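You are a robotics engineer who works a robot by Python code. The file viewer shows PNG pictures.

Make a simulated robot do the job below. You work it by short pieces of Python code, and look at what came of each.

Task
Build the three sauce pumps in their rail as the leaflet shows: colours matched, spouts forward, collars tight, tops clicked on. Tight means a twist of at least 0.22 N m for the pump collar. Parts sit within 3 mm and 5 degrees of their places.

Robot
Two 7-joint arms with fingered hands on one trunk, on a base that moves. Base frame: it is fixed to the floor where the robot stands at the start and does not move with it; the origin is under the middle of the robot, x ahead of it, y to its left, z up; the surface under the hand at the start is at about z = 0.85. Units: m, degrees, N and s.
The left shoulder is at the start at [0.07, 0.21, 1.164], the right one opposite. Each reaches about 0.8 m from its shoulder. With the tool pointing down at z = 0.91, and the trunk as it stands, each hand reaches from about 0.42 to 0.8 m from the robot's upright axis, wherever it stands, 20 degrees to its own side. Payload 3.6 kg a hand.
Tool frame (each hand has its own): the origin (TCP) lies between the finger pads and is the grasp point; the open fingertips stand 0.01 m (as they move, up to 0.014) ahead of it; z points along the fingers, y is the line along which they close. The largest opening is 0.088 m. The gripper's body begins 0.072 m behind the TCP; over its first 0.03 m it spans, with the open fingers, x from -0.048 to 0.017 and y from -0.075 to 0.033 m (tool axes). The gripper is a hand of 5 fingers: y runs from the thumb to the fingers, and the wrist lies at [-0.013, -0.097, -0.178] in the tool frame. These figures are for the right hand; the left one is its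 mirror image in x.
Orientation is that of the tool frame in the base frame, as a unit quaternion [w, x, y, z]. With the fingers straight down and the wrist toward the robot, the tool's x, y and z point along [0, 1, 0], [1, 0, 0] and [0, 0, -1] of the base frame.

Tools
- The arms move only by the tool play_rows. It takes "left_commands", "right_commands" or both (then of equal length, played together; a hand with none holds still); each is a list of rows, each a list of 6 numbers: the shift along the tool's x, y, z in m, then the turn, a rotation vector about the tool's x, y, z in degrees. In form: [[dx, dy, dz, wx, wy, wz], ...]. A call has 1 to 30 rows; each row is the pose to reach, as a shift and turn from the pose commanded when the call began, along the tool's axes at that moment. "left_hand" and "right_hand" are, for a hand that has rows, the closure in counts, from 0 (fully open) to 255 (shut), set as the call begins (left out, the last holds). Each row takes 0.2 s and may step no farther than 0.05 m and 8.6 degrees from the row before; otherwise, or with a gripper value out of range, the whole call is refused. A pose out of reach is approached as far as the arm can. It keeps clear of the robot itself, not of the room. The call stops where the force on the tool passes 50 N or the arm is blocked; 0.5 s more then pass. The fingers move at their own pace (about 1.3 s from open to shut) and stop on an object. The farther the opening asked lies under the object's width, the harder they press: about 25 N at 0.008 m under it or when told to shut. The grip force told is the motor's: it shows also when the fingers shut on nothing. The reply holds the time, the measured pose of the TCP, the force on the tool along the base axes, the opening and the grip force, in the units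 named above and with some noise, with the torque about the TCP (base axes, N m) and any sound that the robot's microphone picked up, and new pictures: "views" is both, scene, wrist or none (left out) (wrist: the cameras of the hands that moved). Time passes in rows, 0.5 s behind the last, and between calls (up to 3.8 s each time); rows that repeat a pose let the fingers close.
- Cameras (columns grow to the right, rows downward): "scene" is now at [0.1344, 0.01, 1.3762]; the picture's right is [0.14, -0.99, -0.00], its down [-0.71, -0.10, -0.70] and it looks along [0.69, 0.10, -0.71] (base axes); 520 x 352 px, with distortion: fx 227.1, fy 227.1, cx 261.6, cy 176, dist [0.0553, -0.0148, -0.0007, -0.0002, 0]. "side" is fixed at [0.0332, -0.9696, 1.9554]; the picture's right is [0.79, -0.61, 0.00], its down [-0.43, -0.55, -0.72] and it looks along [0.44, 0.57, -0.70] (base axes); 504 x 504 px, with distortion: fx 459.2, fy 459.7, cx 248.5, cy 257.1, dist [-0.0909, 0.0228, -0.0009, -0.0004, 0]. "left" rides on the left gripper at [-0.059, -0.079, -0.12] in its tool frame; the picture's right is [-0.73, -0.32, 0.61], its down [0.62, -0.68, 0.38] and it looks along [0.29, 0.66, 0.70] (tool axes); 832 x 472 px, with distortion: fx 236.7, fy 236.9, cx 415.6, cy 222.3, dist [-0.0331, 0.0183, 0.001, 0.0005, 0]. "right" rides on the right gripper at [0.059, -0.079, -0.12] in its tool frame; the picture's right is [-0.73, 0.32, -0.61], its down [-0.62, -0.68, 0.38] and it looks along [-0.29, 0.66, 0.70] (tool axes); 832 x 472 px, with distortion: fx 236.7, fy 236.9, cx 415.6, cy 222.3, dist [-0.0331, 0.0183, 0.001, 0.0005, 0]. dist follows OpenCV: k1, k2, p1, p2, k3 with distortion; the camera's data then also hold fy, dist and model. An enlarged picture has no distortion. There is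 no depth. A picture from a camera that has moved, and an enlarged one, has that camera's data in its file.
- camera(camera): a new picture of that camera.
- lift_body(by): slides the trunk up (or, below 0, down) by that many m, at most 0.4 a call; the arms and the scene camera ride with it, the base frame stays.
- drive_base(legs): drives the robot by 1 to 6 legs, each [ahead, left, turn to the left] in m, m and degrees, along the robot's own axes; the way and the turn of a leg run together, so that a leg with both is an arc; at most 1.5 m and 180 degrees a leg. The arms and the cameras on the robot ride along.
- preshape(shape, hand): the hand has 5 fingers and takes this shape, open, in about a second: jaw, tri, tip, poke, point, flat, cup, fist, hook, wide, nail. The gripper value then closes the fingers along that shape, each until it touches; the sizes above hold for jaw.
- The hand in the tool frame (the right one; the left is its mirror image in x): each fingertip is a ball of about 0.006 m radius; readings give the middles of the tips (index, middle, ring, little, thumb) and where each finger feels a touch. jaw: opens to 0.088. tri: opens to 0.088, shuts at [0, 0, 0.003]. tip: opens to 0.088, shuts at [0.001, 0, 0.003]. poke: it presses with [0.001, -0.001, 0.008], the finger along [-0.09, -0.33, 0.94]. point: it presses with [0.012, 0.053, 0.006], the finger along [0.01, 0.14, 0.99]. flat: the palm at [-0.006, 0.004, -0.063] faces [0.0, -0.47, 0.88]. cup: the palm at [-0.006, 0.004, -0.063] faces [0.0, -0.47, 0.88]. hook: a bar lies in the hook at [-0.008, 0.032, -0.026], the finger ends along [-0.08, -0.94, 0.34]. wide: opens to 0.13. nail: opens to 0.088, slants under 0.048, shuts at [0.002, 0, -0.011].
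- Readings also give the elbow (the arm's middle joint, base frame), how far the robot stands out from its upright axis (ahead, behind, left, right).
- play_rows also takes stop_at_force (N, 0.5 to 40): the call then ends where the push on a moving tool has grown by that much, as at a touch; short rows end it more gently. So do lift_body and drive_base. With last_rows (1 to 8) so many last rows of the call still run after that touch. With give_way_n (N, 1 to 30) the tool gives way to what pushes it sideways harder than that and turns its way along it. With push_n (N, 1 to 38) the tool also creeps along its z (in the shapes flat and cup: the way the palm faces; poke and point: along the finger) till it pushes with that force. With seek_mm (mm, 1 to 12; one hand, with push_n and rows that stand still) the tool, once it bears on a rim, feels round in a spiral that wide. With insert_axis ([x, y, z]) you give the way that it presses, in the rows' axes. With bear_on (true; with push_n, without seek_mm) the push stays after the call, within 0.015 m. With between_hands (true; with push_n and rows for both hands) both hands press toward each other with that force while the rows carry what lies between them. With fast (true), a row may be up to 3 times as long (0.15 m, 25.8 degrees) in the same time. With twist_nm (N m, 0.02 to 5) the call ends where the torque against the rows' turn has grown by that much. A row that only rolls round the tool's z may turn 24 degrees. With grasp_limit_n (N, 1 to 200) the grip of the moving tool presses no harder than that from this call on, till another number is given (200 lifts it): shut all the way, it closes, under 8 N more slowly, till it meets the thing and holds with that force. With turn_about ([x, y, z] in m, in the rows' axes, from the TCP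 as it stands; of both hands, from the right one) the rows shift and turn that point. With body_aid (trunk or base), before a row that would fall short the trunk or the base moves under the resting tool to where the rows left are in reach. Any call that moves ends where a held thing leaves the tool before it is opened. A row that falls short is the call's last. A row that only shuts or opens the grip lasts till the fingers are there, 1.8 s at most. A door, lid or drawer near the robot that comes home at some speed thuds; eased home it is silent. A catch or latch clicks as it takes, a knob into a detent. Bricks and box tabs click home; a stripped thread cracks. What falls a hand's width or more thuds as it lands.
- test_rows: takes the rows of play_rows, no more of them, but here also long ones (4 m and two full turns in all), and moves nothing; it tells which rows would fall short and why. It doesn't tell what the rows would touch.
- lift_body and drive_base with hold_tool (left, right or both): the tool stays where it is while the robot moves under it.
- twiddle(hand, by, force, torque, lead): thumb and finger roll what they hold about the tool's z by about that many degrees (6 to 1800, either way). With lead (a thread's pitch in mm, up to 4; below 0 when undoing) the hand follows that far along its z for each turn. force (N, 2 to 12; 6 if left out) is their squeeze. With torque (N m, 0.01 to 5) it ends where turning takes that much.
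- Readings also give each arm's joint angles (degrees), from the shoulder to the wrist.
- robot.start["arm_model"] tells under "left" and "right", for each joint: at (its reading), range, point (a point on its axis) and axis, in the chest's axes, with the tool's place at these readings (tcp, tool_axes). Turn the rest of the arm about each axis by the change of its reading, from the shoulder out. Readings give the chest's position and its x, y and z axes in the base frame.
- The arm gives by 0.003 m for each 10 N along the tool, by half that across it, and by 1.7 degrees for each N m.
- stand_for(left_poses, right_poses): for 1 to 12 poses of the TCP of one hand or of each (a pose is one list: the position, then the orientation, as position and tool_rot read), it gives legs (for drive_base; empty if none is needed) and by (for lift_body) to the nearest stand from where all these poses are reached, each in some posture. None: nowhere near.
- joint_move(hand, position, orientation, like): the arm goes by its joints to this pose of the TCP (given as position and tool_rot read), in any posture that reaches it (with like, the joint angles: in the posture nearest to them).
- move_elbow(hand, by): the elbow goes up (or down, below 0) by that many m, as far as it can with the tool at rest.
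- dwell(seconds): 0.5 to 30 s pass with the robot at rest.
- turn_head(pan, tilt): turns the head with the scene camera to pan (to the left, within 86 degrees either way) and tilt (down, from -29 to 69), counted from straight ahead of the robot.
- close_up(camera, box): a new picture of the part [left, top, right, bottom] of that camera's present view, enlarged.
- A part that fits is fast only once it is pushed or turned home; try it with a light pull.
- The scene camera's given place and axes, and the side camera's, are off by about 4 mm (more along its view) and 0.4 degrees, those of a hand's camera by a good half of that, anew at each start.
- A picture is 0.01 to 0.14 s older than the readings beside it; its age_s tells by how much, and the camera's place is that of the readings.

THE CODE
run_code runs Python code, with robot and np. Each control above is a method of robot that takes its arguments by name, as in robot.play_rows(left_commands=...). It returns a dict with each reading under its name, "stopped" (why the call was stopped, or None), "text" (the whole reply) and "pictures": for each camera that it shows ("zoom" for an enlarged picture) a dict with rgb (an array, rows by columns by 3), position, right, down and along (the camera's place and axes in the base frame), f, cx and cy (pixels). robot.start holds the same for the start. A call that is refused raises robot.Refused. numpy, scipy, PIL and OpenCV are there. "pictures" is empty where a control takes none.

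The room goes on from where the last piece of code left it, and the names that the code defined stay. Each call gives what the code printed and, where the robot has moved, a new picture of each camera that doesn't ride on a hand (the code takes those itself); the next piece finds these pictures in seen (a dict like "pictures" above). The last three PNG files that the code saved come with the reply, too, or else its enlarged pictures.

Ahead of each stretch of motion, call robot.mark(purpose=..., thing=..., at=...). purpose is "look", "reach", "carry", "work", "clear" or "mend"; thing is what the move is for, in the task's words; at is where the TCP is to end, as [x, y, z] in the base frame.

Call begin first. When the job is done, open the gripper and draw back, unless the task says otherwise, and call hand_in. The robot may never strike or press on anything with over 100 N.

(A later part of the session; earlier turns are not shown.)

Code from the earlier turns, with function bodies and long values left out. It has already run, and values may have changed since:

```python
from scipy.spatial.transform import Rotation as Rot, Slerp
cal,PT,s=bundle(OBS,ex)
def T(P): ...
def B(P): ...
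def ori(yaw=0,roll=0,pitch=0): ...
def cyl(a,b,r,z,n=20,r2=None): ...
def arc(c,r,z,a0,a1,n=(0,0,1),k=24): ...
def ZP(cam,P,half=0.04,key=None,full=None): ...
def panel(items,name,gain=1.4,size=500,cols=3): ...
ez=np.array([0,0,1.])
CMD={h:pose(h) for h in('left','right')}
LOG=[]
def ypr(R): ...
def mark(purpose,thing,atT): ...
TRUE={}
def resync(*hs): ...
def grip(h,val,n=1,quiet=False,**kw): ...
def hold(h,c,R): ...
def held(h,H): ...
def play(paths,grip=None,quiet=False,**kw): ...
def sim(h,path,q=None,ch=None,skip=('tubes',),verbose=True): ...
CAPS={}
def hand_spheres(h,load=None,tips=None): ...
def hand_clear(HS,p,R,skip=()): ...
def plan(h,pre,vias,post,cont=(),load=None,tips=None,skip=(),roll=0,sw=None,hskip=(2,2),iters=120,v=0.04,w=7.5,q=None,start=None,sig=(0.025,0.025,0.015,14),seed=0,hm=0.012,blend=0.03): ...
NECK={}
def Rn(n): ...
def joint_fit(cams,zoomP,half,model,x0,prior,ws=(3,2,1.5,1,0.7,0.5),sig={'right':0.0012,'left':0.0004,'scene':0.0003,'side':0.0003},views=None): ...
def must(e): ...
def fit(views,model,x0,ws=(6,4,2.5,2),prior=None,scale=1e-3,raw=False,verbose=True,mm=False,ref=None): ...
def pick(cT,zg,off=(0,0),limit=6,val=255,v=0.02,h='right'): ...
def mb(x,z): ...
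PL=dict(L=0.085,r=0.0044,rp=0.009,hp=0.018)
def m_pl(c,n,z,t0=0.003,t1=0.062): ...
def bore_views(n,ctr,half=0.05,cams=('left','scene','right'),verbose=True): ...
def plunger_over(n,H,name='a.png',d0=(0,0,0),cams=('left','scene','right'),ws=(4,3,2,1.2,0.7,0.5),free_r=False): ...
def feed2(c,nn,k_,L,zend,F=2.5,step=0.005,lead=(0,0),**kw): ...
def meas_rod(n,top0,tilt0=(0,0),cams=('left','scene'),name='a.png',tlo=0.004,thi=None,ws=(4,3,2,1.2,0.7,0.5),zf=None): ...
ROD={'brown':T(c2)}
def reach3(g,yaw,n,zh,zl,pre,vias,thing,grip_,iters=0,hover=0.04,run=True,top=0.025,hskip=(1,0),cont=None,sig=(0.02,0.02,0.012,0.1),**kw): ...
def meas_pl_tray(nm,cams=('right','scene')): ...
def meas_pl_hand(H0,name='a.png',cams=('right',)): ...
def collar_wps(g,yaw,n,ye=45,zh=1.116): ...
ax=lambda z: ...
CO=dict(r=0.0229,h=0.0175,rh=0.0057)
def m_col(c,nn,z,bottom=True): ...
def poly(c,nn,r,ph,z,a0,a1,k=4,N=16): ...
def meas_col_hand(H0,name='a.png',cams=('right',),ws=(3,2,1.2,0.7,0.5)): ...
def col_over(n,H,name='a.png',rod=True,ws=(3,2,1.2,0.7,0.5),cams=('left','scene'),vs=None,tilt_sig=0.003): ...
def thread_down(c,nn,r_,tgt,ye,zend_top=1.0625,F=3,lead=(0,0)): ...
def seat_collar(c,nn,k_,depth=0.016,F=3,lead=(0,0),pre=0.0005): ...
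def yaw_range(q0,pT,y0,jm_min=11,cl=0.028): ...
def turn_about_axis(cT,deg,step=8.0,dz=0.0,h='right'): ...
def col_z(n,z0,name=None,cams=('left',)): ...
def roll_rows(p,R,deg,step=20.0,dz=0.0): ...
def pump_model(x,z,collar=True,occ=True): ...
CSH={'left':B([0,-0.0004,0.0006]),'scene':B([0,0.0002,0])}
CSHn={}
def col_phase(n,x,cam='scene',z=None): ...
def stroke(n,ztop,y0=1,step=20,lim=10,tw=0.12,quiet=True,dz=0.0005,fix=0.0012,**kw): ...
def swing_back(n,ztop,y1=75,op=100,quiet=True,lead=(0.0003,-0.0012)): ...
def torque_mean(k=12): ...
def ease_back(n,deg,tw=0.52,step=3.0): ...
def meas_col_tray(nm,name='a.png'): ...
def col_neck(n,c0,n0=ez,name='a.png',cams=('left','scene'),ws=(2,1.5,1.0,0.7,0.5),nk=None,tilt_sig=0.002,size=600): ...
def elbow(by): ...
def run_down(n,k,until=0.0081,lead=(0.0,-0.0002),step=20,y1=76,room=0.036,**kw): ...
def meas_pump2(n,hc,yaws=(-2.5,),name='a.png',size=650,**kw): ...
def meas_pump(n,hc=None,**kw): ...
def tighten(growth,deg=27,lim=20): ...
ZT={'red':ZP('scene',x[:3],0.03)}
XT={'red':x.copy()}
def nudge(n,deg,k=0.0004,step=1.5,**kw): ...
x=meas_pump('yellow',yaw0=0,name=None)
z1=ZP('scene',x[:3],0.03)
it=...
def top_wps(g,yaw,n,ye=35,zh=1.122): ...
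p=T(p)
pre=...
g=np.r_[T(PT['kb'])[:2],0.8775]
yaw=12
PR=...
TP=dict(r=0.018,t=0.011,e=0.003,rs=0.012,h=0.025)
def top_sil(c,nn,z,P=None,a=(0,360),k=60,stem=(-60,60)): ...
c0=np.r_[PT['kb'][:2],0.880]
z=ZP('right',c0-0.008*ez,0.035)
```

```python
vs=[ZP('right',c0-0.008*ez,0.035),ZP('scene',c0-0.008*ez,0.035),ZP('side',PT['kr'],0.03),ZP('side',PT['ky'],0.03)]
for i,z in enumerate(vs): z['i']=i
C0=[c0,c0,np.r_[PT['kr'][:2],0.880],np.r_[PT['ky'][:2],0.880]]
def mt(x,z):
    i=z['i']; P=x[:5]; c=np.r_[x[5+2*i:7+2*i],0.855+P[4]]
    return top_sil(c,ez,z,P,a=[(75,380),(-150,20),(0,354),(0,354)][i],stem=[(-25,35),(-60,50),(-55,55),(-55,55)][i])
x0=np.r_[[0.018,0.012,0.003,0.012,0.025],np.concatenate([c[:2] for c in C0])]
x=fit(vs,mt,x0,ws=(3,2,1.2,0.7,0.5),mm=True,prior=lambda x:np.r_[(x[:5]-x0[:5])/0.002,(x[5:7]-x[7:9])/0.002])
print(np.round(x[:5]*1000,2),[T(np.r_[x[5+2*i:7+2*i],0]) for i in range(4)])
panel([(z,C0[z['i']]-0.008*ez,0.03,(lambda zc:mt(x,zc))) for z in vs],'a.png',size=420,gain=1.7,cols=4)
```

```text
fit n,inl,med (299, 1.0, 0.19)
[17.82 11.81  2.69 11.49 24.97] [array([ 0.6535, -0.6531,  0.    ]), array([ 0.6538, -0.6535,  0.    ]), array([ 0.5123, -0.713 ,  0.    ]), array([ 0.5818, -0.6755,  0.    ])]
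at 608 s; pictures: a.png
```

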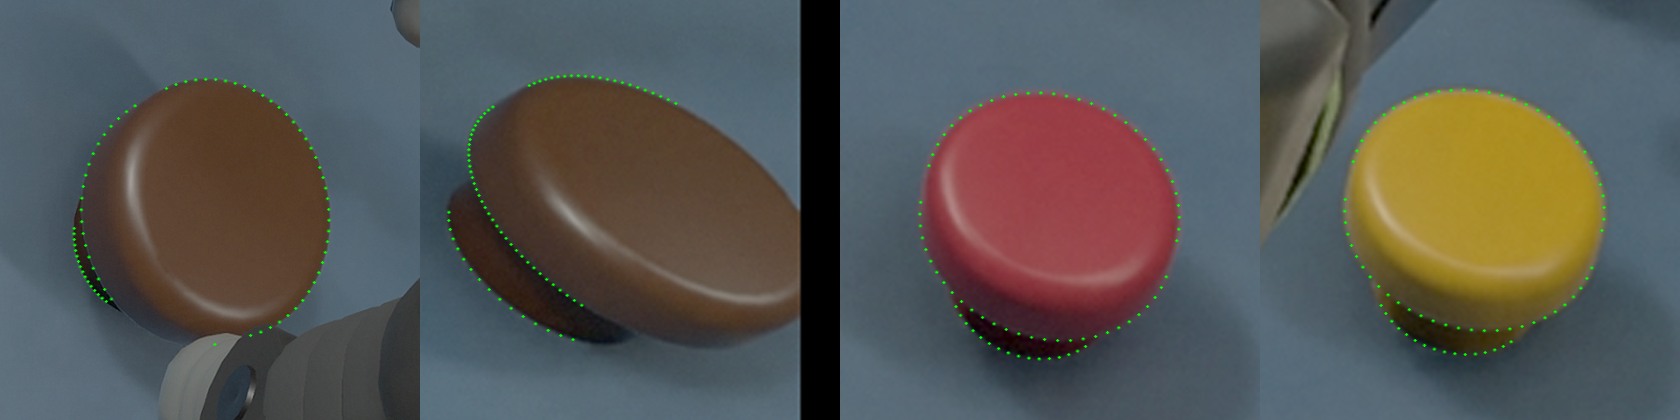

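```python
TP.update(r=0.01785,t=0.012,e=0.0027,rs=0.0115,h=0.025)
c=np.r_[x[5:7],0.880]; PT['kr']=np.r_[x[9:11],0.88]; PT['ky']=np.r_[x[11:13],0.88]
r=pick(T(c)+[-0.0007,0,0],0.8778,off=(0.0003,0),limit=12); CAPS.pop('kb')
def meas_top_hand(H0,name='a.png',ws=(3,2,1.2,0.7,0.5)):
    c0,Rh=held('right',H0); n0=Rh[:,2]; z=ZP('right',c0-0.008*n0,0.035)
    def X(x): return x[:3],Rot.from_rotvec([x[3]*10,x[4]*10,0]).as_matrix()@n0
    def m(x,z):
        c,nn=X(x); return top_sil(c,nn,z,a=(-110,25),k=26,stem=(-10,30))+top_sil(c,nn,z,a=(150,240),k=18,stem=None)
    x=fit([z],m,np.r_[c0,0,0],ws=ws,mm=True,verbose=False,prior=lambda x:np.r_[(x[2]-c0[2])/0.0005,x[3:5]/0.003]); c,nn=X(x); H=hold('right',c,Rn(nn))
    print('top in tool',np.round(H[0]*1000,1),'tilt',np.round(np.degrees(T(nn)[:2]),2),fit.q)
    if name: panel([(z,c0-0.008*ez,0.035,(lambda zc:m(x,zc)))],name,size=600,gain=1.7)
    return H
HT_=hold('right',c,np.eye(3)); HT_=meas_top_hand((np.array([0.0003,0.0,HT_[0][2]]),HT_[1]))
```

```text
t 611.2 stopped None chest [ 0.2402 -0.151   1.1898] {'left_mean force': [-0.04, -0.1, 0.17], 'right_mean force': [-0.19, -0.16, 0.16], 'right_touch': [[0.0061, 0.0147, 0.004], [-0.0058, 0.0152, 0.0037], None, None, [0.0003, -0.0187, 0.0032]], 'stops so far': 1}
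  right T [ 0.6521 -0.6529  0.8761] ypr [11.7  0.1 -0.2] cmd-true [ 0.7 -0.5  1.7] F [-0.3 -0.5  1. ] M [ 0.01 -0.02  0.01] w 0.0274 grip 11.3
     q [  84   97 -110   99   98  -28  -17] sw -72 elbow [ 0.2953 -0.6669  1.1797] [(0.029, 'parts', 'knuck'), (0.048, 'table', 'knuck')]
top in tool [-0.1 -2.1 -4. ] tilt [ 0.78 -0.42] (60, 0.98, 0.09)
at 611 s; pictures: scene, side, a.png
```

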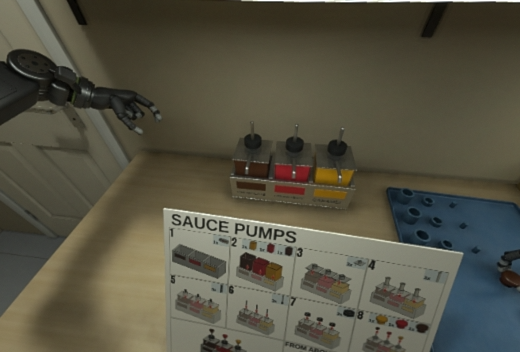

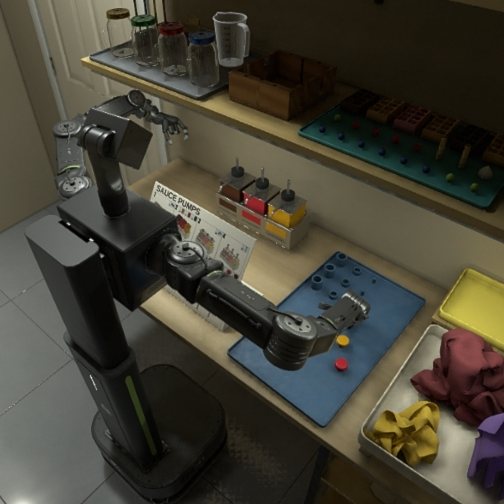

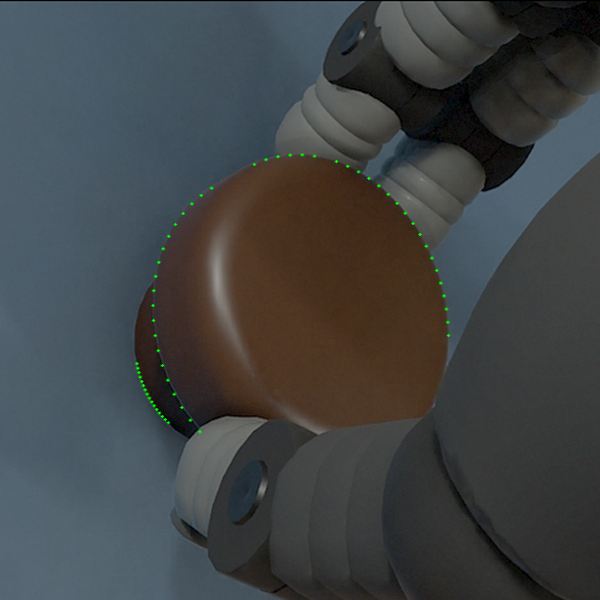

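```python
LT=[(np.array([0.009*np.cos(a),-0.002+0.009*np.sin(a),0.002]),0.009) for a in np.arange(0,6.28,1.047)]+[(np.array([0.006*np.cos(a),-0.002+0.006*np.sin(a),0.015]),0.006) for a in np.arange(0,6.28,1.047)]
def rod_top(n,z0=1.0953,cams=('left','scene'),name=None):
    k=B(NECK[n]); top0=np.r_[k[:2],z0]; vs=[ZP(cm,top0-0.025*ez,0.04) for cm in cams]
    for z in vs: z['position']=np.array(z['position'])-CSHn.get(n,CSH)[z['cam']]
    def X(x): return x[:3],Rot.from_rotvec([x[3]*10,x[4]*10,0]).as_matrix()@ez
    def m(x,z):
        c,nn=X(x); return cyl(c-0.004*nn,c-0.04*nn,PL['r'],z,24)
    x=fit(vs,m,np.r_[top0,0,0],ws=(4,3,2,1.2,0.7,0.5),mm=True,verbose=False,prior=lambda x:np.r_[(x[2]-z0)/0.0002,x[3:5]/0.01]); c,nn=X(x)
    print(n,'rod top',T(c),'vs neck',np.round(T(c-k)[:2]*1000,1),'tilt',np.round(np.degrees(T(nn)[:2]),2),fit.q)
    if name: panel([(z,c-0.02*ez,0.035,(lambda zc:m(x,zc))) for z in vs],name,size=450,gain=1.7)
    return c,nn
RODN={}
for n in NECK: c_,RODN[n]=rod_top(n,name='b.png' if n=='brown' else None); ROD[n]=T(c_); CAPS['R'+n]=(*ROD[n][:2],1.04,1.091,0.0047)
p,R=TRUE['right']; g=T(p); resync('right'); pk=ROD['brown'][:2]+[0.0015,0.001]; ye=35; y=ypr(R)[0]
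PR,e=plan('right',[(g+[0,0,0.025],ori(y)),(g+[0.004,0.006,0.05],ori(y+1))],[[0.725,-0.47,1.04,22],[0.785,-0.27,1.105,30]],[(np.r_[pk+[-0.028,-0.04],1.1235],ori(ye-1)),(np.r_[pk,1.1235],ori(ye))],cont=[(np.r_[pk,1.10],ori(ye))],load=LT,hskip=(2,1),iters=0,blend=0.02,skip=('parts',))
print([ (round(hand_clear(hand_spheres('right',LT),pp,R)[0],3)) for pp,R in PR])
```

```text
brown rod top [ 0.8627 -0.0495  1.0953] vs neck [-0.4  0.1] tilt [0.05 0.06] (96, 1.0, 0.14)
red rod top [ 0.8646 -0.1607  1.0953] vs neck [1.5 0.5] tilt [ 0.14 -0.1 ] (85, 1.0, 0.15)
yellow rod top [ 0.8621 -0.2694  1.0953] vs neck [-0.4  0.2] tilt [0.11 0.02] (96, 1.0, 0.15)
  plan right rows 20 arm (0.027, 'shelf', 'wrist', 17) hand (0.009, 'Rbrown') jm 16 J6 minJ2 1 err 0.0 dq 10 end sw 87 [102   1 -88  56  85 -64  23] vias [[0.725, -0.47, 1.04, 22.0], [0.785, -0.27, 1.105, 30.0]]
[0.015, 0.049, 0.07, 0.09, 0.092, 0.1, 0.117, 0.126, 0.1, 0.078, 0.068, 0.052, 0.042, 0.051, 0.041, 0.024, 0.04, 0.024, 0.009, 0.008]
at 611 s; pictures: b.png
```

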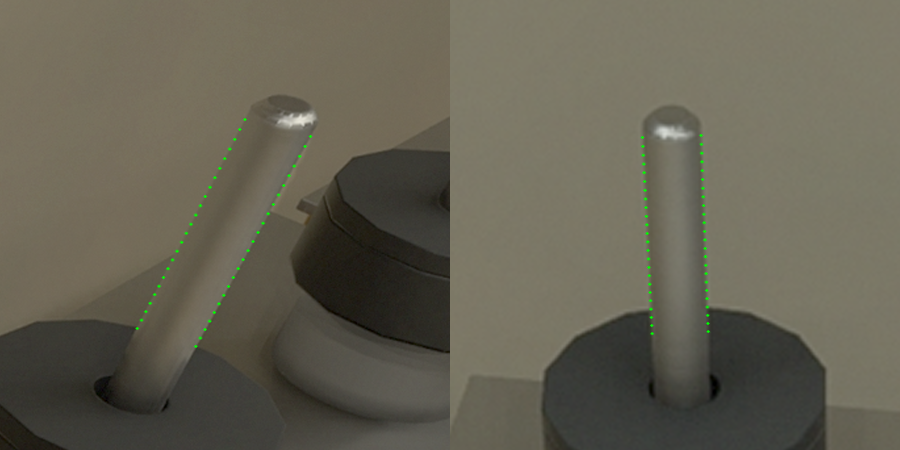

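```python
must(e); mark('carry','brown top onto the chocolate pump',np.r_[pk,1.105]); play({'right':PR})
HT_=meas_top_hand(HT_,name=None)
def top_over(n,H,name='a.png',ws=(3,2,1.2,0.7,0.5),cams=('left','scene'),d0=(0,0,0),zr=1.0953,tilt_sig=0.003,inside=False):
    c0,Rh=held('right',H); c0=c0+B(d0); n0=Rh[:,2]; rt=B(np.r_[ROD[n][:2],zr])
    vs=[ZP(cm,c0-0.025*ez,0.042) for cm in cams]
    for z in vs: z['position']=np.array(z['position'])-CSHn.get(n,CSH)[z['cam']]
    def X(x): return x[:3],Rot.from_rotvec([x[3]*10,x[4]*10,0]).as_matrix()@n0
    zt=min(rt[2]-0.004,c0[2]-0.025-0.010)
    def m(x,z):
        c,nn=X(x); r_=np.r_[x[5:7],zt]
        L=top_sil(c,nn,z,a=(-45,45),k=16,stem=(-70,70))+top_sil(c,nn,z,a=(140,220),k=16,stem=None)+cyl(c-0.019*nn,c-0.024*nn,TP['rs'],z,5)
        return L+cyl(r_,r_-0.022*ez,PL['r'],z,16)
    x=fit(vs,m,np.r_[c0,0,0,rt[:2]],ws=ws,mm=True,verbose=False,prior=lambda x:np.r_[x[3:5]/tilt_sig,(x[5:7]-rt[:2])/0.003]); c,nn=X(x); r_=np.r_[x[5:7],rt[2]]; bot=c-TP['h']*nn
    print('top',T(c),'vs held',np.round(T(c-c0)*1000,1),'tilt',np.round(np.degrees(T(nn)[:2]),2),'socket-rod',np.round(T(bot-r_)*1000,2),'rod',T(r_),fit.q)
    if name: panel([(z,c-0.022*ez,0.04,(lambda zc:m(x,zc))) for z in vs],name,size=600,gain=1.8)
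    return c,nn,r_
c,nn,r_=top_over('brown',HT_,d0=(-0.001,0,0.001))
```

```text
t 616.5 stopped None chest [ 0.2419 -0.1489  1.1895] {'right_touch': [[0.0071, 0.015, 0.0038], [-0.0064, 0.0152, 0.0038], None, None, [0.0001, -0.0195, 0.0035]], 'stops so far': 1}
  right T [ 0.8646 -0.0482  1.124 ] ypr [35.2 -0.2 -0.2] cmd-true [-0.4 -0.3 -0.5] F [-0.4 -0.3  0.5] M [-0.04 -0.01  0.01] w 0.0248 grip 11.2
     q [102   1 -88  58  85 -64  24] sw -86 elbow [ 0.6069 -0.3423  1.2569] [(0.024, 'shelf', 'wrist'), (0.036, 'led', 'link4')]
top in tool [-0.1 -2.  -3.4] tilt [0.14 0.69] (59, 0.98, 0.11)
top [ 0.8647 -0.049   1.1264] vs held [ 2.7  0.3 -1.9] tilt [0.41 1.61] socket-rod [ 1.32 -0.26  6.15] rod [ 0.8632 -0.0495  1.0953] (168, 0.98, 0.19)
at 617 s; pictures: scene, side, a.png
```

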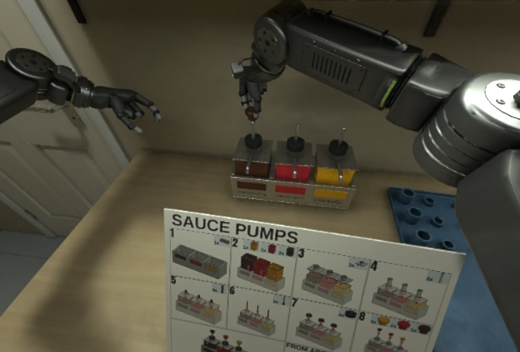

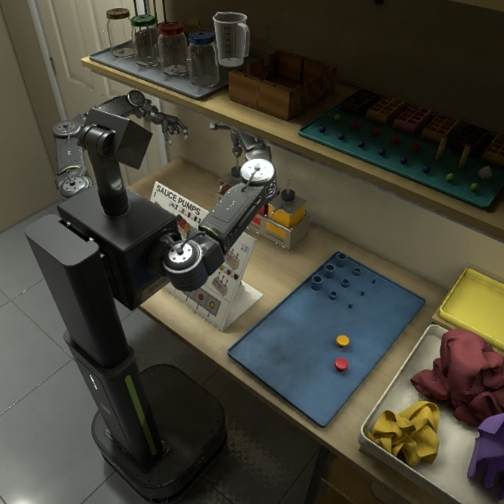

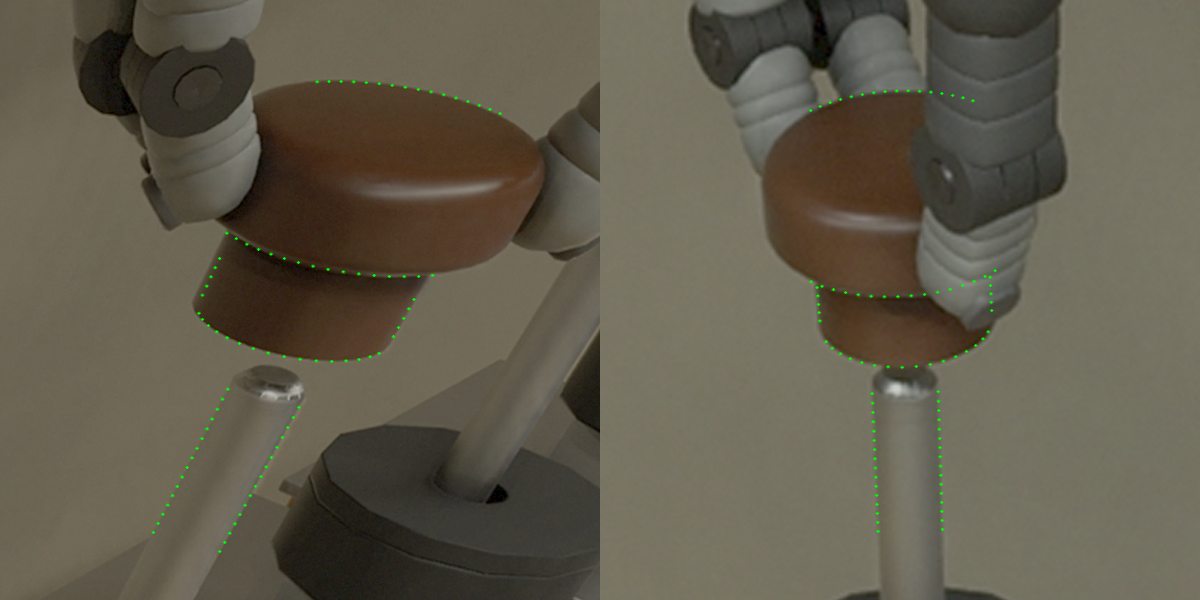

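```python
TP['rs']=0.0119
def put_top(c,nn,r_,depth=0.022,F=3,lead=(0,0),**kw):
    resync('right'); p,R=CMD['right']; H=hold('right',c,Rn(nn)); Rup=Rn(nn).T@R; path=[]; bot=c-TP['h']*nn; gap=bot[2]-r_[2]; Hb=R.T@(bot-p)
    for a,dz in [(0.7,gap*0.2),(1,gap*0.5),(1,gap*0.8)]+[(1,gap+d) for d in np.arange(0.001,depth+1e-6,0.003)]:
        Ri=R@Rot.from_rotvec(a*Rot.from_matrix(R.T@Rup).as_rotvec()).as_matrix(); xy=T(bot)[:2]*(1-a)+a*(T(r_)[:2]+lead)
        path.append((B(np.r_[xy,bot[2]-dz])-Ri@Hb,Ri))
    return play({'right':path},stop_at_force=F,**kw),H
n_h=held('right',HT_)[1][:,2]; nn=(nn+n_h)/np.linalg.norm(nn+n_h)
r,HT_=put_top(c,nn,r_)
print([l for l in r['text'].split('\n') if 'sound' in l or 'click' in l])
c,nn,r_=top_over('brown',HT_)
```

```text
t 619.0 stopped stopped in row 10 (right hand): the force on the tool changed by as much as was asked; the commanded pose now lies on the row's line, as far along as the tool got chest [ 0.242  -0.1487  1.1895] {'right_touch': [[0.0066, 0.0148, 0.004], [-0.007, 0.015, 0.0042], None, None, [0.0, -0.0194, 0.0028]], 'heard': 'snap', 'stops so far': 1, 'stopped in row 10 (right hand)': "the force on the tool changed by as much as was asked; the commanded pose now lies on the row's line, as far along as the tool got"}
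  right T [ 0.8612 -0.0471  1.1069] ypr [35.1  0.7 -0.9] cmd-true [0. 0. 0.] F [ 0.1 -0.1 -0.4] M [-0.02 -0.02  0.  ] w 0.0254 grip 12.3
     q [100   3 -88  61  83 -62  27] sw -86 elbow [ 0.6087 -0.3517  1.248 ] [(0.043, 'shelf', 'wrist'), (0.044, 'parts', 'knuck')]
[]
top [ 0.8625 -0.0491  1.1086] vs held [ 1.2 -1.1 -0.7] tilt [-0.05  0.26] socket-rod [ -0.24  -0.11 -11.67] rod [ 0.8627 -0.0491  1.0953] (175, 0.97, 0.24)
at 619 s; pictures: scene, side, a.png
```

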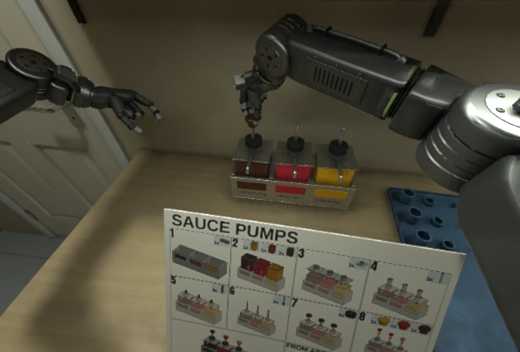

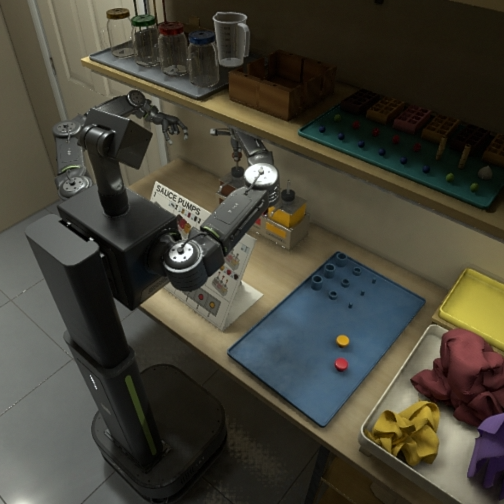

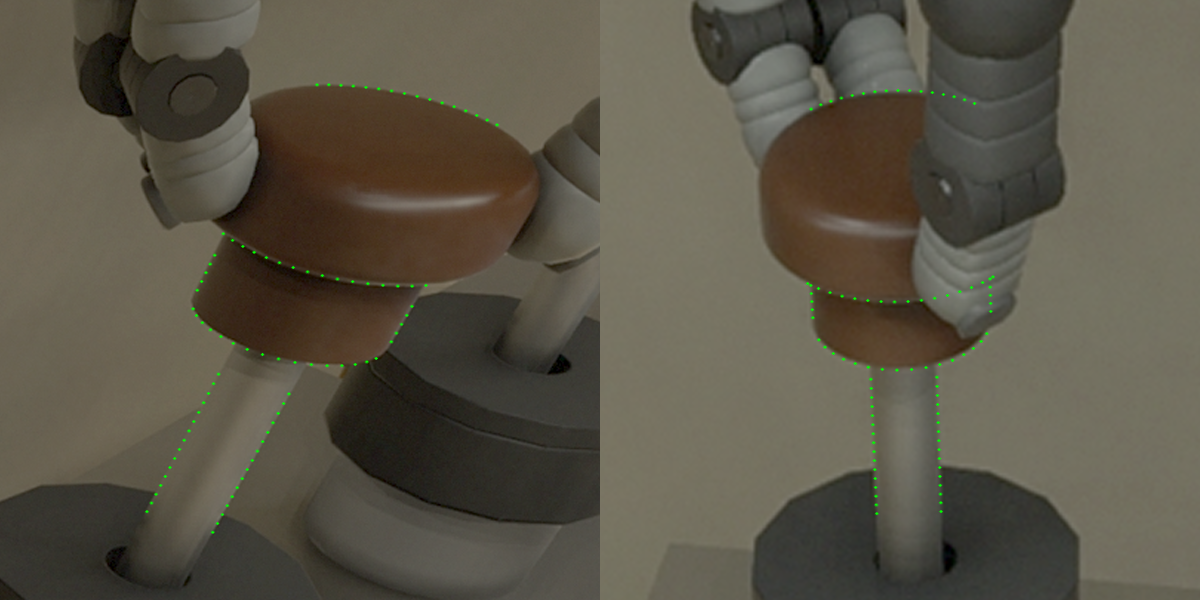

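```python
for l in LOG:
    f=l.get('right_finger_force',0); fl=l.get('left_finger_force',0)
    if l['t']<192 and (f>3 or fl>3):
        h='right' if f>3 else 'left'
        print(l['t'],h,np.round(T(l[h+'_position']),3),round(l[h+'_wrist_force'][2],1),l.get(h+'_mean force'),l[h+'_width'])
print([(l['t'],l['heard']) for l in LOG if 'heard' in l])
```

```text
13.5 left [0.632 0.206 0.973] 3.5 [0.23, 0.09, 0.6] 0.0957
15.7 left [0.799 0.159 1.097] -1.0 None 0.0941
16.7 left [0.798 0.159 1.097] -2.0 None 0.0954
20.2 left [ 0.864 -0.274  1.089] -1.9 None 0.0961
22.5 left [ 0.862 -0.273  0.998] -1.1 None 0.0958
23.9 left [ 0.862 -0.275  0.989] 0.3 None 0.0958
34.0 left [0.635 0.317 0.977] 5.0 [0.04, 0.08, 0.68] 0.0915
36.3 left [0.802 0.171 1.069] -1.2 None 0.0848
40.0 left [ 0.859 -0.16   1.094] -1.9 None 0.0843
42.3 left [ 0.862 -0.162  1.003] -1.3 None 0.084
43.7 left [ 0.862 -0.161  0.995] 0.8 None 0.0839
53.6 right [ 0.797 -0.712  0.977] 2.8 [0.24, -0.1, 0.61] 0.1117
55.2 right [ 0.797 -0.712  0.977] 2.1 None 0.109
59.4 right [ 0.792 -0.713  0.984] 1.6 [0.08, 0.01, 0.76] 0.0939
64.2 right [ 0.71  -0.322  1.077] -1.2 None 0.0846
65.2 right [ 0.711 -0.323  1.042] -0.7 None 0.0845
67.5 right [ 0.745 -0.063  1.089] -1.4 None 0.0845
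68.6 right [ 0.747 -0.062  1.089] -1.5 None 0.0845
70.1 right [ 0.861 -0.05   1.098] -0.6 None 0.0843
72.3 right [ 0.862 -0.049  1.005] -1.4 None 0.0853
73.8 right [ 0.861 -0.048  0.996] 0.2 None 0.0844
86.9 right [ 0.462 -0.542  0.891] -0.7 [-0.31, -0.16, 0.12] 0.0269
88.2 right [ 0.461 -0.542  0.939] -1.5 None 0.0269
90.3 right [ 0.68 -0.53  1.09] -1.4 None 0.0269
93.4 right [ 0.862 -0.27   1.045] -1.7 None 0.0268
95.4 right [ 0.862 -0.272  1.03 ] 0.1 None 0.0262
104.8 left [0.496 0.32  0.884] -0.3 [-0.2, -0.05, 0.14] 0.0254
109.9 left [ 0.866 -0.158  1.043] -2.3 None 0.0245
112.2 left [ 0.863 -0.158  1.029] 1.4 None 0.0249
121.6 left [0.497 0.212 0.883] -0.2 [-0.11, -0.14, -0.11] 0.0265
126.0 left [ 0.868 -0.049  1.046] -3.5 None 0.0235
127.0 left [ 0.866 -0.049  1.042] -1.6 None 0.0235
129.0 left [ 0.866 -0.048  1.029] -0.8 None 0.0235
136.4 right [ 0.724 -0.495  0.99 ] -0.2 [-0.16, 0.06, 0.06] 0.0182
141.4 right [ 0.864 -0.052  1.182] -0.9 None 0.0169
142.6 right [ 0.865 -0.049  1.176] -1.3 None 0.0165
143.4 right [ 0.865 -0.056  1.174] -1.2 None 0.0165
146.0 right [ 0.865 -0.053  1.136] -1.7 None 0.0167
147.8 right [ 0.866 -0.052  1.052] 0.0 None 0.0168
156.4 right [ 0.796 -0.499  0.988] 0.3 [0.14, -0.02, 0.03] 0.0182
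160.3 right [ 0.862 -0.17   1.177] -0.8 None 0.0158
161.4 right [ 0.867 -0.17   1.171] -0.2 None 0.0148
162.3 right [ 0.863 -0.174  1.171] -0.2 None 0.0153
164.8 right [ 0.865 -0.163  1.138] -1.0 None 0.0152
166.3 right [ 0.865 -0.161  1.056] 0.2 None 0.0152
174.9 right [ 0.864 -0.501  0.989] 0.8 [0.07, 0.07, 0.21] 0.016
178.0 right [ 0.86  -0.283  1.181] -0.6 [0.08, 0.19, -0.51] 0.0155
178.9 right [ 0.858 -0.282  1.172] 0.1 None 0.0156
179.5 right [ 0.857 -0.281  1.172] -0.6 None 0.0156
182.0 right [ 0.861 -0.269  1.142] -1.3 None 0.017
183.6 right [ 0.862 -0.27   1.056] 0.1 None 0.017
191.9 right [ 0.718 -0.62   0.914] 0.6 [0.05, 0.01, 0.15] 0.0101
[(619.0, 'snap')]
at 619 s; pictures: none, as the robot has not moved
```

```python
def pull_top(F=1.8):
    resync('right'); p,R=CMD['right']; path=[(p+ez*d,R) for d in [0.003,0.007,0.0095]+list(np.arange(0.0102,0.0175,0.0007))]
    r=play({'right':path},stop_at_force=F); print('rise',round((TRUE['right'][0]-p)[2]*1000,1),'heard',r.get('heard')); return r,p,R
mark('work','brown top, light pull',T(CMD['right'][0])+[0,0,0.012])
HT_=hold('right',c,Rn(nn))
r,p0,R0_=pull_top()
c2,nn2,r2=top_over('brown',HT_)
x=meas_pump('brown',yaw0=0,name='b.png')
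```

```text
t 621.5 stopped stopped in row 10 (right hand): the force on the tool changed by as much as was asked; the commanded pose now lies on the row's line, as far along as the tool got chest [ 0.2421 -0.1487  1.1896] {'right_touch': [[0.0065, 0.0147, 0.0039], [-0.0067, 0.0152, 0.005], None, None, [-0.0015, -0.0179, 0.0022]], 'stops so far': 1, 'stopped in row 10 (right hand)': "the force on the tool changed by as much as was asked; the commanded pose now lies on the row's line, as far along as the tool got"}
  right T [ 0.8626 -0.0484  1.1198] ypr [35.2  0.7 -1. ] cmd-true [0. 0. 0.] F [ 0.6  0.5 -2. ] M [ 0.02 -0.01 -0.01] w 0.0253 grip 11.9
     q [102   3 -87  61  83 -63  26] sw -87 elbow [ 0.6068 -0.3499  1.2536] [(0.03, 'shelf', 'wrist'), (0.042, 'led', 'link4')]
rise 12.9 heard None
top [ 0.8627 -0.0499  1.1214] vs held [-1.2  0.4 -0.2] tilt [0.18 0.12] socket-rod [-0.03 -0.25  1.05] rod [ 0.8627 -0.0497  1.0953] (173, 0.98, 0.21)
brown neck [ 0.8629 -0.0498  1.0373] vs pocket [-0.1  0.4] tilt/yaw [-0.21 -0.15 -0.52] collar over neck 6.97 (280, 0.96, 0.35) [[0.4, 1.4, 0.3], [-0.0, -0.1, 0.0]]
at 622 s; pictures: scene, side, a.png, b.png
```

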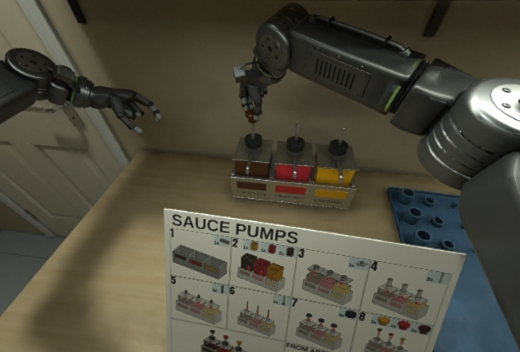

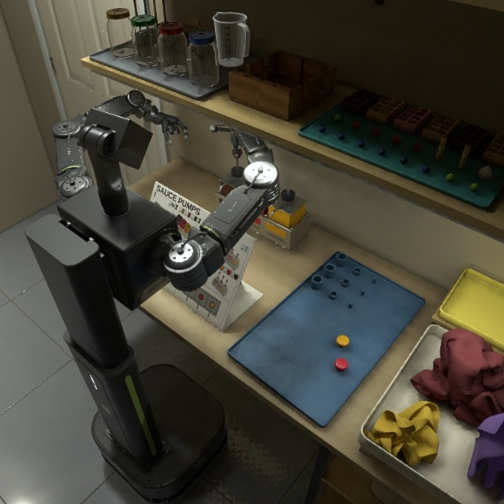

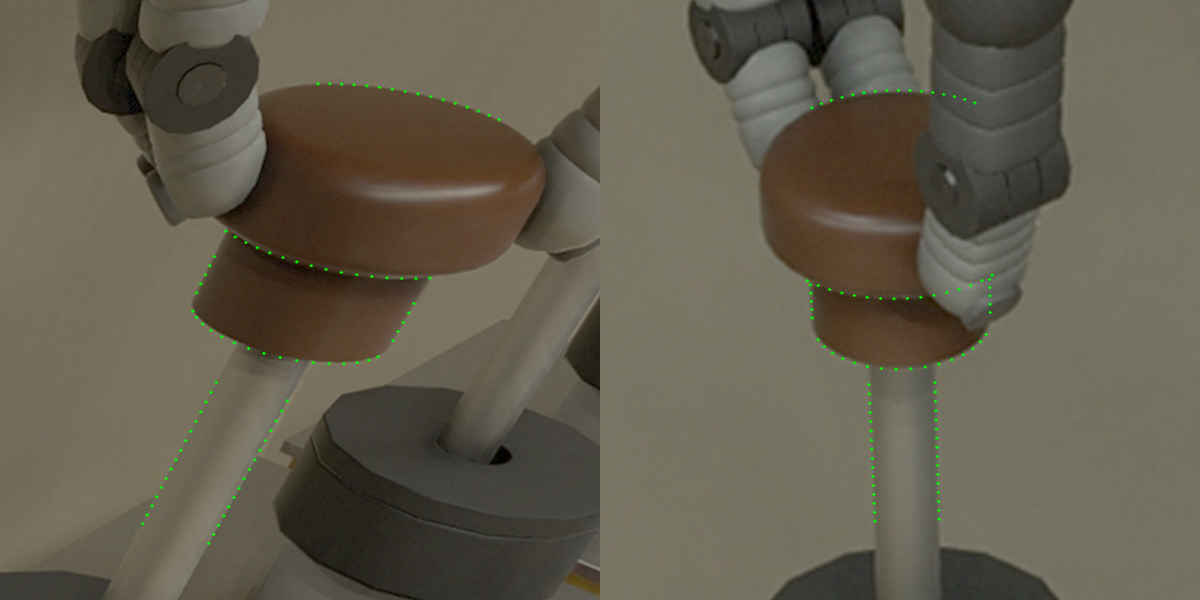

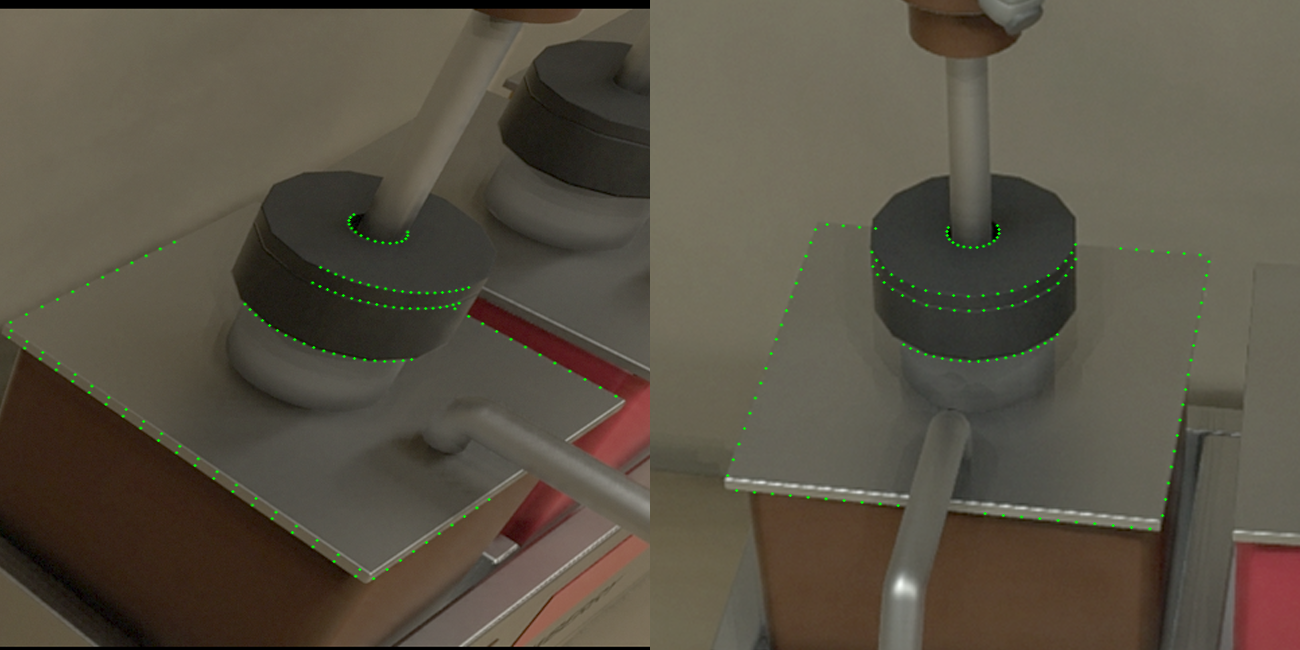

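```python
def set_back(n,c2,zrest=1.1086):
    resync('right'); p,R=CMD['right']; d=c2[2]-zrest-0.0003; dxy=NECK[n][:2]-T(c2)[:2]
    return play({'right':[(p+B(np.r_[dxy*min(1,2*f),-d*f]),R) for f in (0.35,0.7,0.92,1.0)]},stop_at_force=3)
def top_rest(n,name='a.png',z0=1.1086):
    k=B(NECK[n]); c0=np.r_[k[:2],z0]; vs=[ZP(cm,c0-0.033*ez,0.05) for cm in('left','scene')]
    for z in vs: z['position']=np.array(z['position'])-CSHn.get(n,CSH)[z['cam']]
    def X(x): return x[:3],Rot.from_rotvec([x[3]*10,x[4]*10,0]).as_matrix()@ez
    def m(x,z):
        c,nn=X(x); col=np.r_[x[5:7],1.0443]
        return top_sil(c,nn,z,a=(-60,60),k=18,stem=(-70,70))+top_sil(c,nn,z,a=(130,230),k=18,stem=None)+cyl(c-0.036*nn,c-0.056*nn,PL['r'],z,14)+[arc(col,CO['rh'],z,-100,100,k=14),arc(col-0.004*ez,CO['r'],z,-50,50,k=14),arc(col-0.018*ez,CO['r'],z,-50,50,k=14)]
    x,vs,mf,d=joint_fit(['left','scene'],None,0,m,np.r_[c0,0,0,k[:2]],lambda x:np.r_[x[3:5]/0.01,(x[5:7]-k[:2])/0.001],ws=(4,3,2,1.2,0.7,0.5),views=vs,sig={'left':0.001,'scene':0.0003}); c,nn=X(x)
    print(n,'top',T(c),'vs collar',np.round(T(c-np.r_[x[5:7],1.0443])*1000,1),'tilt',np.round(np.degrees(T(nn)[:2]),2),fit.q)
    if name: panel([(z,c-0.036*ez,0.055,mf) for z in vs],name,size=600,gain=1.8)
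    return c,nn
mark('work','brown top back on its spring',T(p0))
r=set_back('brown',c2)
mark('clear','brown top',T(CMD['right'][0])); r=grip('right',110,quiet=True)
c3,nn3=top_rest('brown')
```

```text
t 622.8 stopped None chest [ 0.242  -0.1487  1.1895] {'right_touch': [[0.0057, 0.0132, 0.0044], [-0.0071, 0.0153, 0.0047], None, None, [-0.0011, -0.0191, 0.0031]], 'stops so far': 1}
  right T [ 0.8609 -0.0481  1.1073] ypr [35.1  0.8 -1. ] cmd-true [2.1 0.1 0. ] F [ 0.5  0.4 -0.4] M [ 0.01 -0.01 -0.03] w 0.0251 grip 11.8
     q [100   3 -88  62  82 -62  27] sw -87 elbow [ 0.6068 -0.353   1.2437] [(0.043, 'shelf', 'wrist'), (0.045, 'parts', 'knuck')]
brown top [ 0.8628 -0.0497  1.109 ] vs collar [-0.6 -0.1 64.7] tilt [-0.09 -0.13] (233, 0.94, 0.26)
at 625 s; pictures: scene, side, a.png
```

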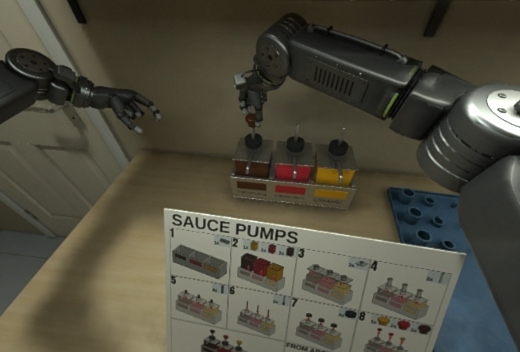

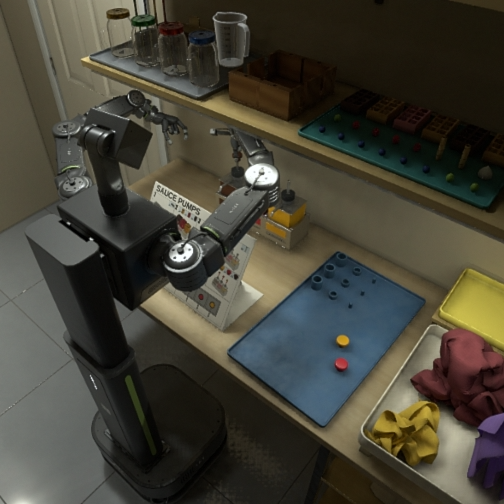

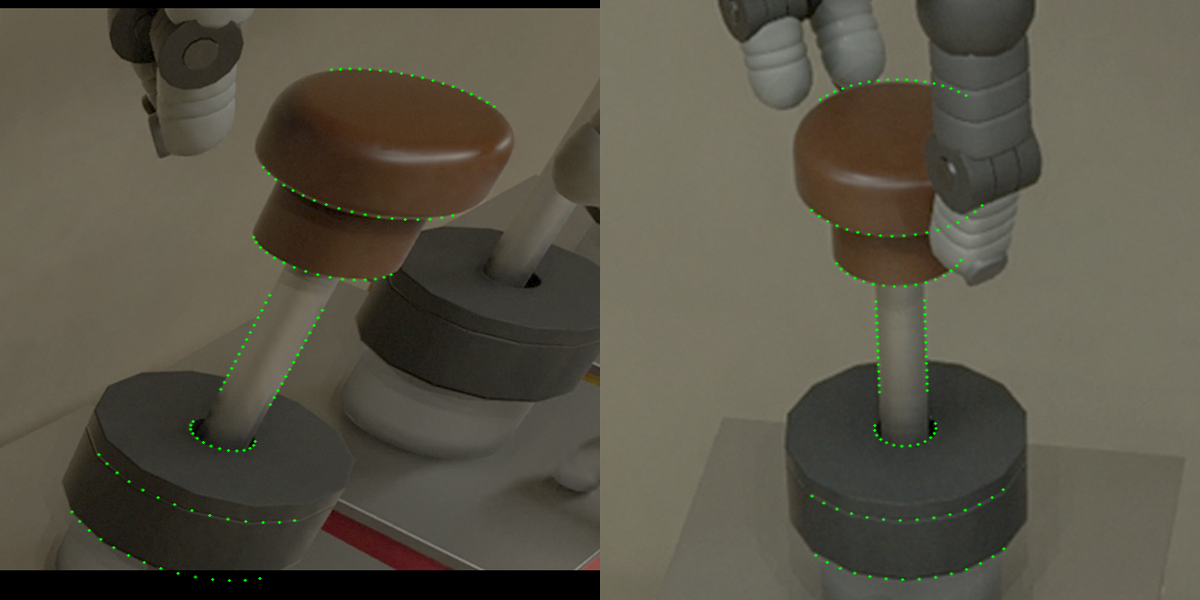

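```python
def cap_top(n):
    for i,a in enumerate(np.arange(0,6.28,0.785)): CAPS[f'K{n}{i}']=(NECK[n][0]+0.012*np.cos(a),NECK[n][1]+0.012*np.sin(a),1.09,1.103,0.006)
    CAPS[f'K{n}c']=(*NECK[n][:2],1.09,1.100,0.009)
cap_top('brown')
for k in('kr','ky'): CAPS[k]=(*T(PT[k])[:2],0.86,0.863,0.018)
p,R=TRUE['right']; p=T(p)
pre=[(np.r_[p[:2]+[0.002,-0.003],1.122],ori(35)),(np.r_[p[:2]+[-0.006,-0.04],1.125],ori(34))]
g=np.r_[T(PT['kr'])[:2],0.8785]
for yaw in(-15,0,15):
    PR,e=reach3(g,yaw,'red',1.122,1.10,pre,[[0.79,-0.26,1.115,30],[0.70,-0.50,1.02,0.5*yaw+12]],'top',110,run=False,hskip=(0,0),hover=0.026,top=0.04,cont=top_wps(g,yaw,'red'),skip=('parts','kr'))
for pp,R in PR: print(T(pp),np.round(ypr(R),1),hand_clear(hand_spheres('right'),pp,R,('kr',)))
```

```text
plan right rows 23 arm (0.026, 'shelf', 'wrist', 1) hand (0.003, 'Kbrown1') jm 15 J6 minJ2 4 err 0.0 dq 9 end sw 78 [  91  126 -111  114   76  -35    8] vias [[0.79, -0.26, 1.115, 30.0], [0.7, -0.5, 1.02, 4.5]]
  plan right rows 23 arm (0.026, 'shelf', 'wrist', 1) hand (0.003, 'Kbrown1') jm 15 J6 minJ2 4 err 0.0 dq 9 end sw 80 [  94  125 -112  108   97  -38  -24] vias [[0.79, -0.26, 1.115, 30.0], [0.7, -0.5, 1.02, 12.0]]
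  plan right rows 23 arm (0.026, 'shelf', 'wrist', 1) hand (0.003, 'Kbrown1') jm 15 J6 minJ2 4 err 0.0 dq 9 end sw 82 [  97  122 -112  102  111  -46  -49] vias [[0.79, -0.26, 1.115, 30.0], [0.7, -0.5, 1.02, 19.5]]
[ 0.8604 -0.0587  1.1198] [34.8  0.2 -0.2] (0.0047830215244685104, 'Kbrown1')
[ 0.8517 -0.0948  1.1243] [33.9  0.   0. ] (0.010136728065931126, 'Kbrown7')
[ 0.8383 -0.1314  1.1225] [33.  0.  0.] (0.036365024720641126, 'Rred')
[ 0.8246 -0.1679  1.1204] [32.1  0.   0. ] (0.015437450980572403, 'Rred')
[ 0.8109 -0.2044  1.1182] [31.3  0.   0. ] (0.03334953633363158, 'Rred')
[ 0.7972 -0.2409  1.1161] [30.4  0.   0. ] (0.04232842254092814, 'Ryellow')
[ 0.7839 -0.2762  1.1086] [29.3  0.   0. ] (0.03656998055321354, 'Ryellow')
[ 0.7711 -0.3104  1.0951] [27.8  0.   0. ] (0.050692802301872356, 'Ryellow')
[ 0.7583 -0.3445  1.0815] [26.3  0.   0. ] (0.06755083813689622, 'spyellow1')
[ 0.7455 -0.3787  1.068 ] [24.8  0.   0. ] (0.07345864937017843, 'jars')
[ 0.7327 -0.4128  1.0545] [23.3  0.   0. ] (0.09394531306232581, 'jars')
[ 0.7199 -0.447   1.041 ] [21.8  0.   0. ] (0.12234095460390716, 'jars')
[ 0.7071 -0.4811  1.0275] [20.3  0.   0. ] (0.12494396970836713, 'h0')
[ 0.6888 -0.5126  1.0155] [19.2  0.   0. ] (0.11292623427135795, 'h0')
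[ 0.664  -0.5409  1.0055] [18.6  0.   0. ] (0.11117133941406493, 'h0')
[ 0.6391 -0.5691  0.9955] [18.  0.  0.] (0.1202704022733733, 'h0')
[ 0.6142 -0.5973  0.9855] [17.4  0.   0. ] (0.11392500591596416, 'ky')
[ 0.5893 -0.6256  0.9755] [16.8  0.   0. ] (0.09509886945499124, 'ky')
[ 0.5644 -0.6538  0.9655] [16.3  0.   0. ] (0.07728561455833449, 'ky')
[ 0.5395 -0.682   0.9555] [15.7  0.   0. ] (0.06441398581222818, 'ky')
[ 0.5168 -0.7078  0.9428] [15.1  0.   0. ] (0.06213674508064702, 'ky')
[ 0.5123 -0.713   0.9184] [15.  0.  0.] (0.04582369256998358, 'ky')
[ 0.5123 -0.713   0.9045] [15.  0.  0.] (0.033699999999999904, 'table')
at 625 s; pictures: none, as the robot has not moved
```

```python
def leave_and_reach(g,yaw,n,vias,thing,nm,zr=1.1235,dxy=(0.001,-0.0005),run=True):
    resync('right'); p,R=CMD['right']; pT=T(p); y=ypr(R)[0]
    s=(B(np.r_[pT[:2]+dxy,zr-0.001]),ori(y)); first=[(p+(s[0]-p)*0.45,R),s]
    q,W=sim('right',first,skip=('parts',),verbose=False)
    PR,e=plan('right',[(np.r_[pT[:2]+[-0.006,-0.04],zr+0.001],ori(y-1))],vias,[(g+[0,0,0.066],ori(yaw)),(g+[0,0,0.026],ori(yaw))],cont=top_wps(g,yaw,n),hskip=(0,0),iters=0,blend=0.02,q=q,start=s,skip=('parts',nm))
    PR=first+PR; print([round(hand_clear(hand_spheres('right'),pp,R,(nm,))[0],3) for pp,R in PR],W)
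    if run: must(e); mark('reach',thing,g); play({'right':PR})
    return PR,e
def meas_top_tray(nm,name='a.png'):
    c0=np.r_[PT[nm][:2],0.880]; z=ZP('right',c0-0.008*ez,0.035); m=lambda x,zz:top_sil(x,ez,zz,a=(90,375),stem=(-25,35))
    x=fit([z],m,c0,ws=(4,3,2,1.2,0.7,0.5),mm=True,verbose=False,prior=lambda x:[(x[2]-0.880)/0.0005])
    print(nm,T(x),fit.q,'tool',np.round(TRUE['right'][1].T@(x-TRUE['right'][0])*1000,1))
    panel([(z,c0-0.008*ez,0.035,(lambda zc:m(x,zc)))],name,size=600,gain=1.7); return x
yaw=-5
PR,e=leave_and_reach(g,yaw,'red',[[0.79,-0.26,1.115,29],[0.70,-0.50,1.02,12]],'red top','kr')
c=meas_top_tray('kr')
```

```text
plan right rows 23 arm (0.027, 'shelf', 'wrist', 0) hand (0.006, 'Kbrown0') jm 14 J6 minJ2 6 err 0.0 dq 10 end sw 80 [  93  125 -111  110   91  -36  -14] vias [[0.79, -0.26, 1.115, 29.0], [0.7, -0.5, 1.02, 12.0]]
[0.008, 0.012, 0.006, 0.015, 0.028, 0.017, 0.04, 0.039, 0.039, 0.055, 0.068, 0.076, 0.099, 0.125, 0.123, 0.112, 0.112, 0.123, 0.114, 0.097, 0.075, 0.065, 0.063, 0.047, 0.034] (0.028, 'shelf', 'wrist', 1)
t 630.9 stopped None chest [ 0.2409 -0.15    1.1907] {'stops so far': 1}
  right T [ 0.5142 -0.7128  0.9036] ypr [-4.8 -0.1  0. ] cmd-true [-1.9 -0.2  0.9] F [-0.5 -0.2 -0.3] M [-0.02 -0.02  0.01] w 0.0493 grip 0.1
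     q [  93  125 -111  111   89  -37  -13] sw -80 elbow [ 0.1476 -0.6265  1.1695] [(0.057, 'parts', 'knuck'), (0.076, 'table', 'knuck')]
kr [ 0.5127 -0.713   0.8795] (75, 1.0, 0.11) tool [-0.2 -1.5 24.1]
at 631 s; pictures: scene, side, a.png
```

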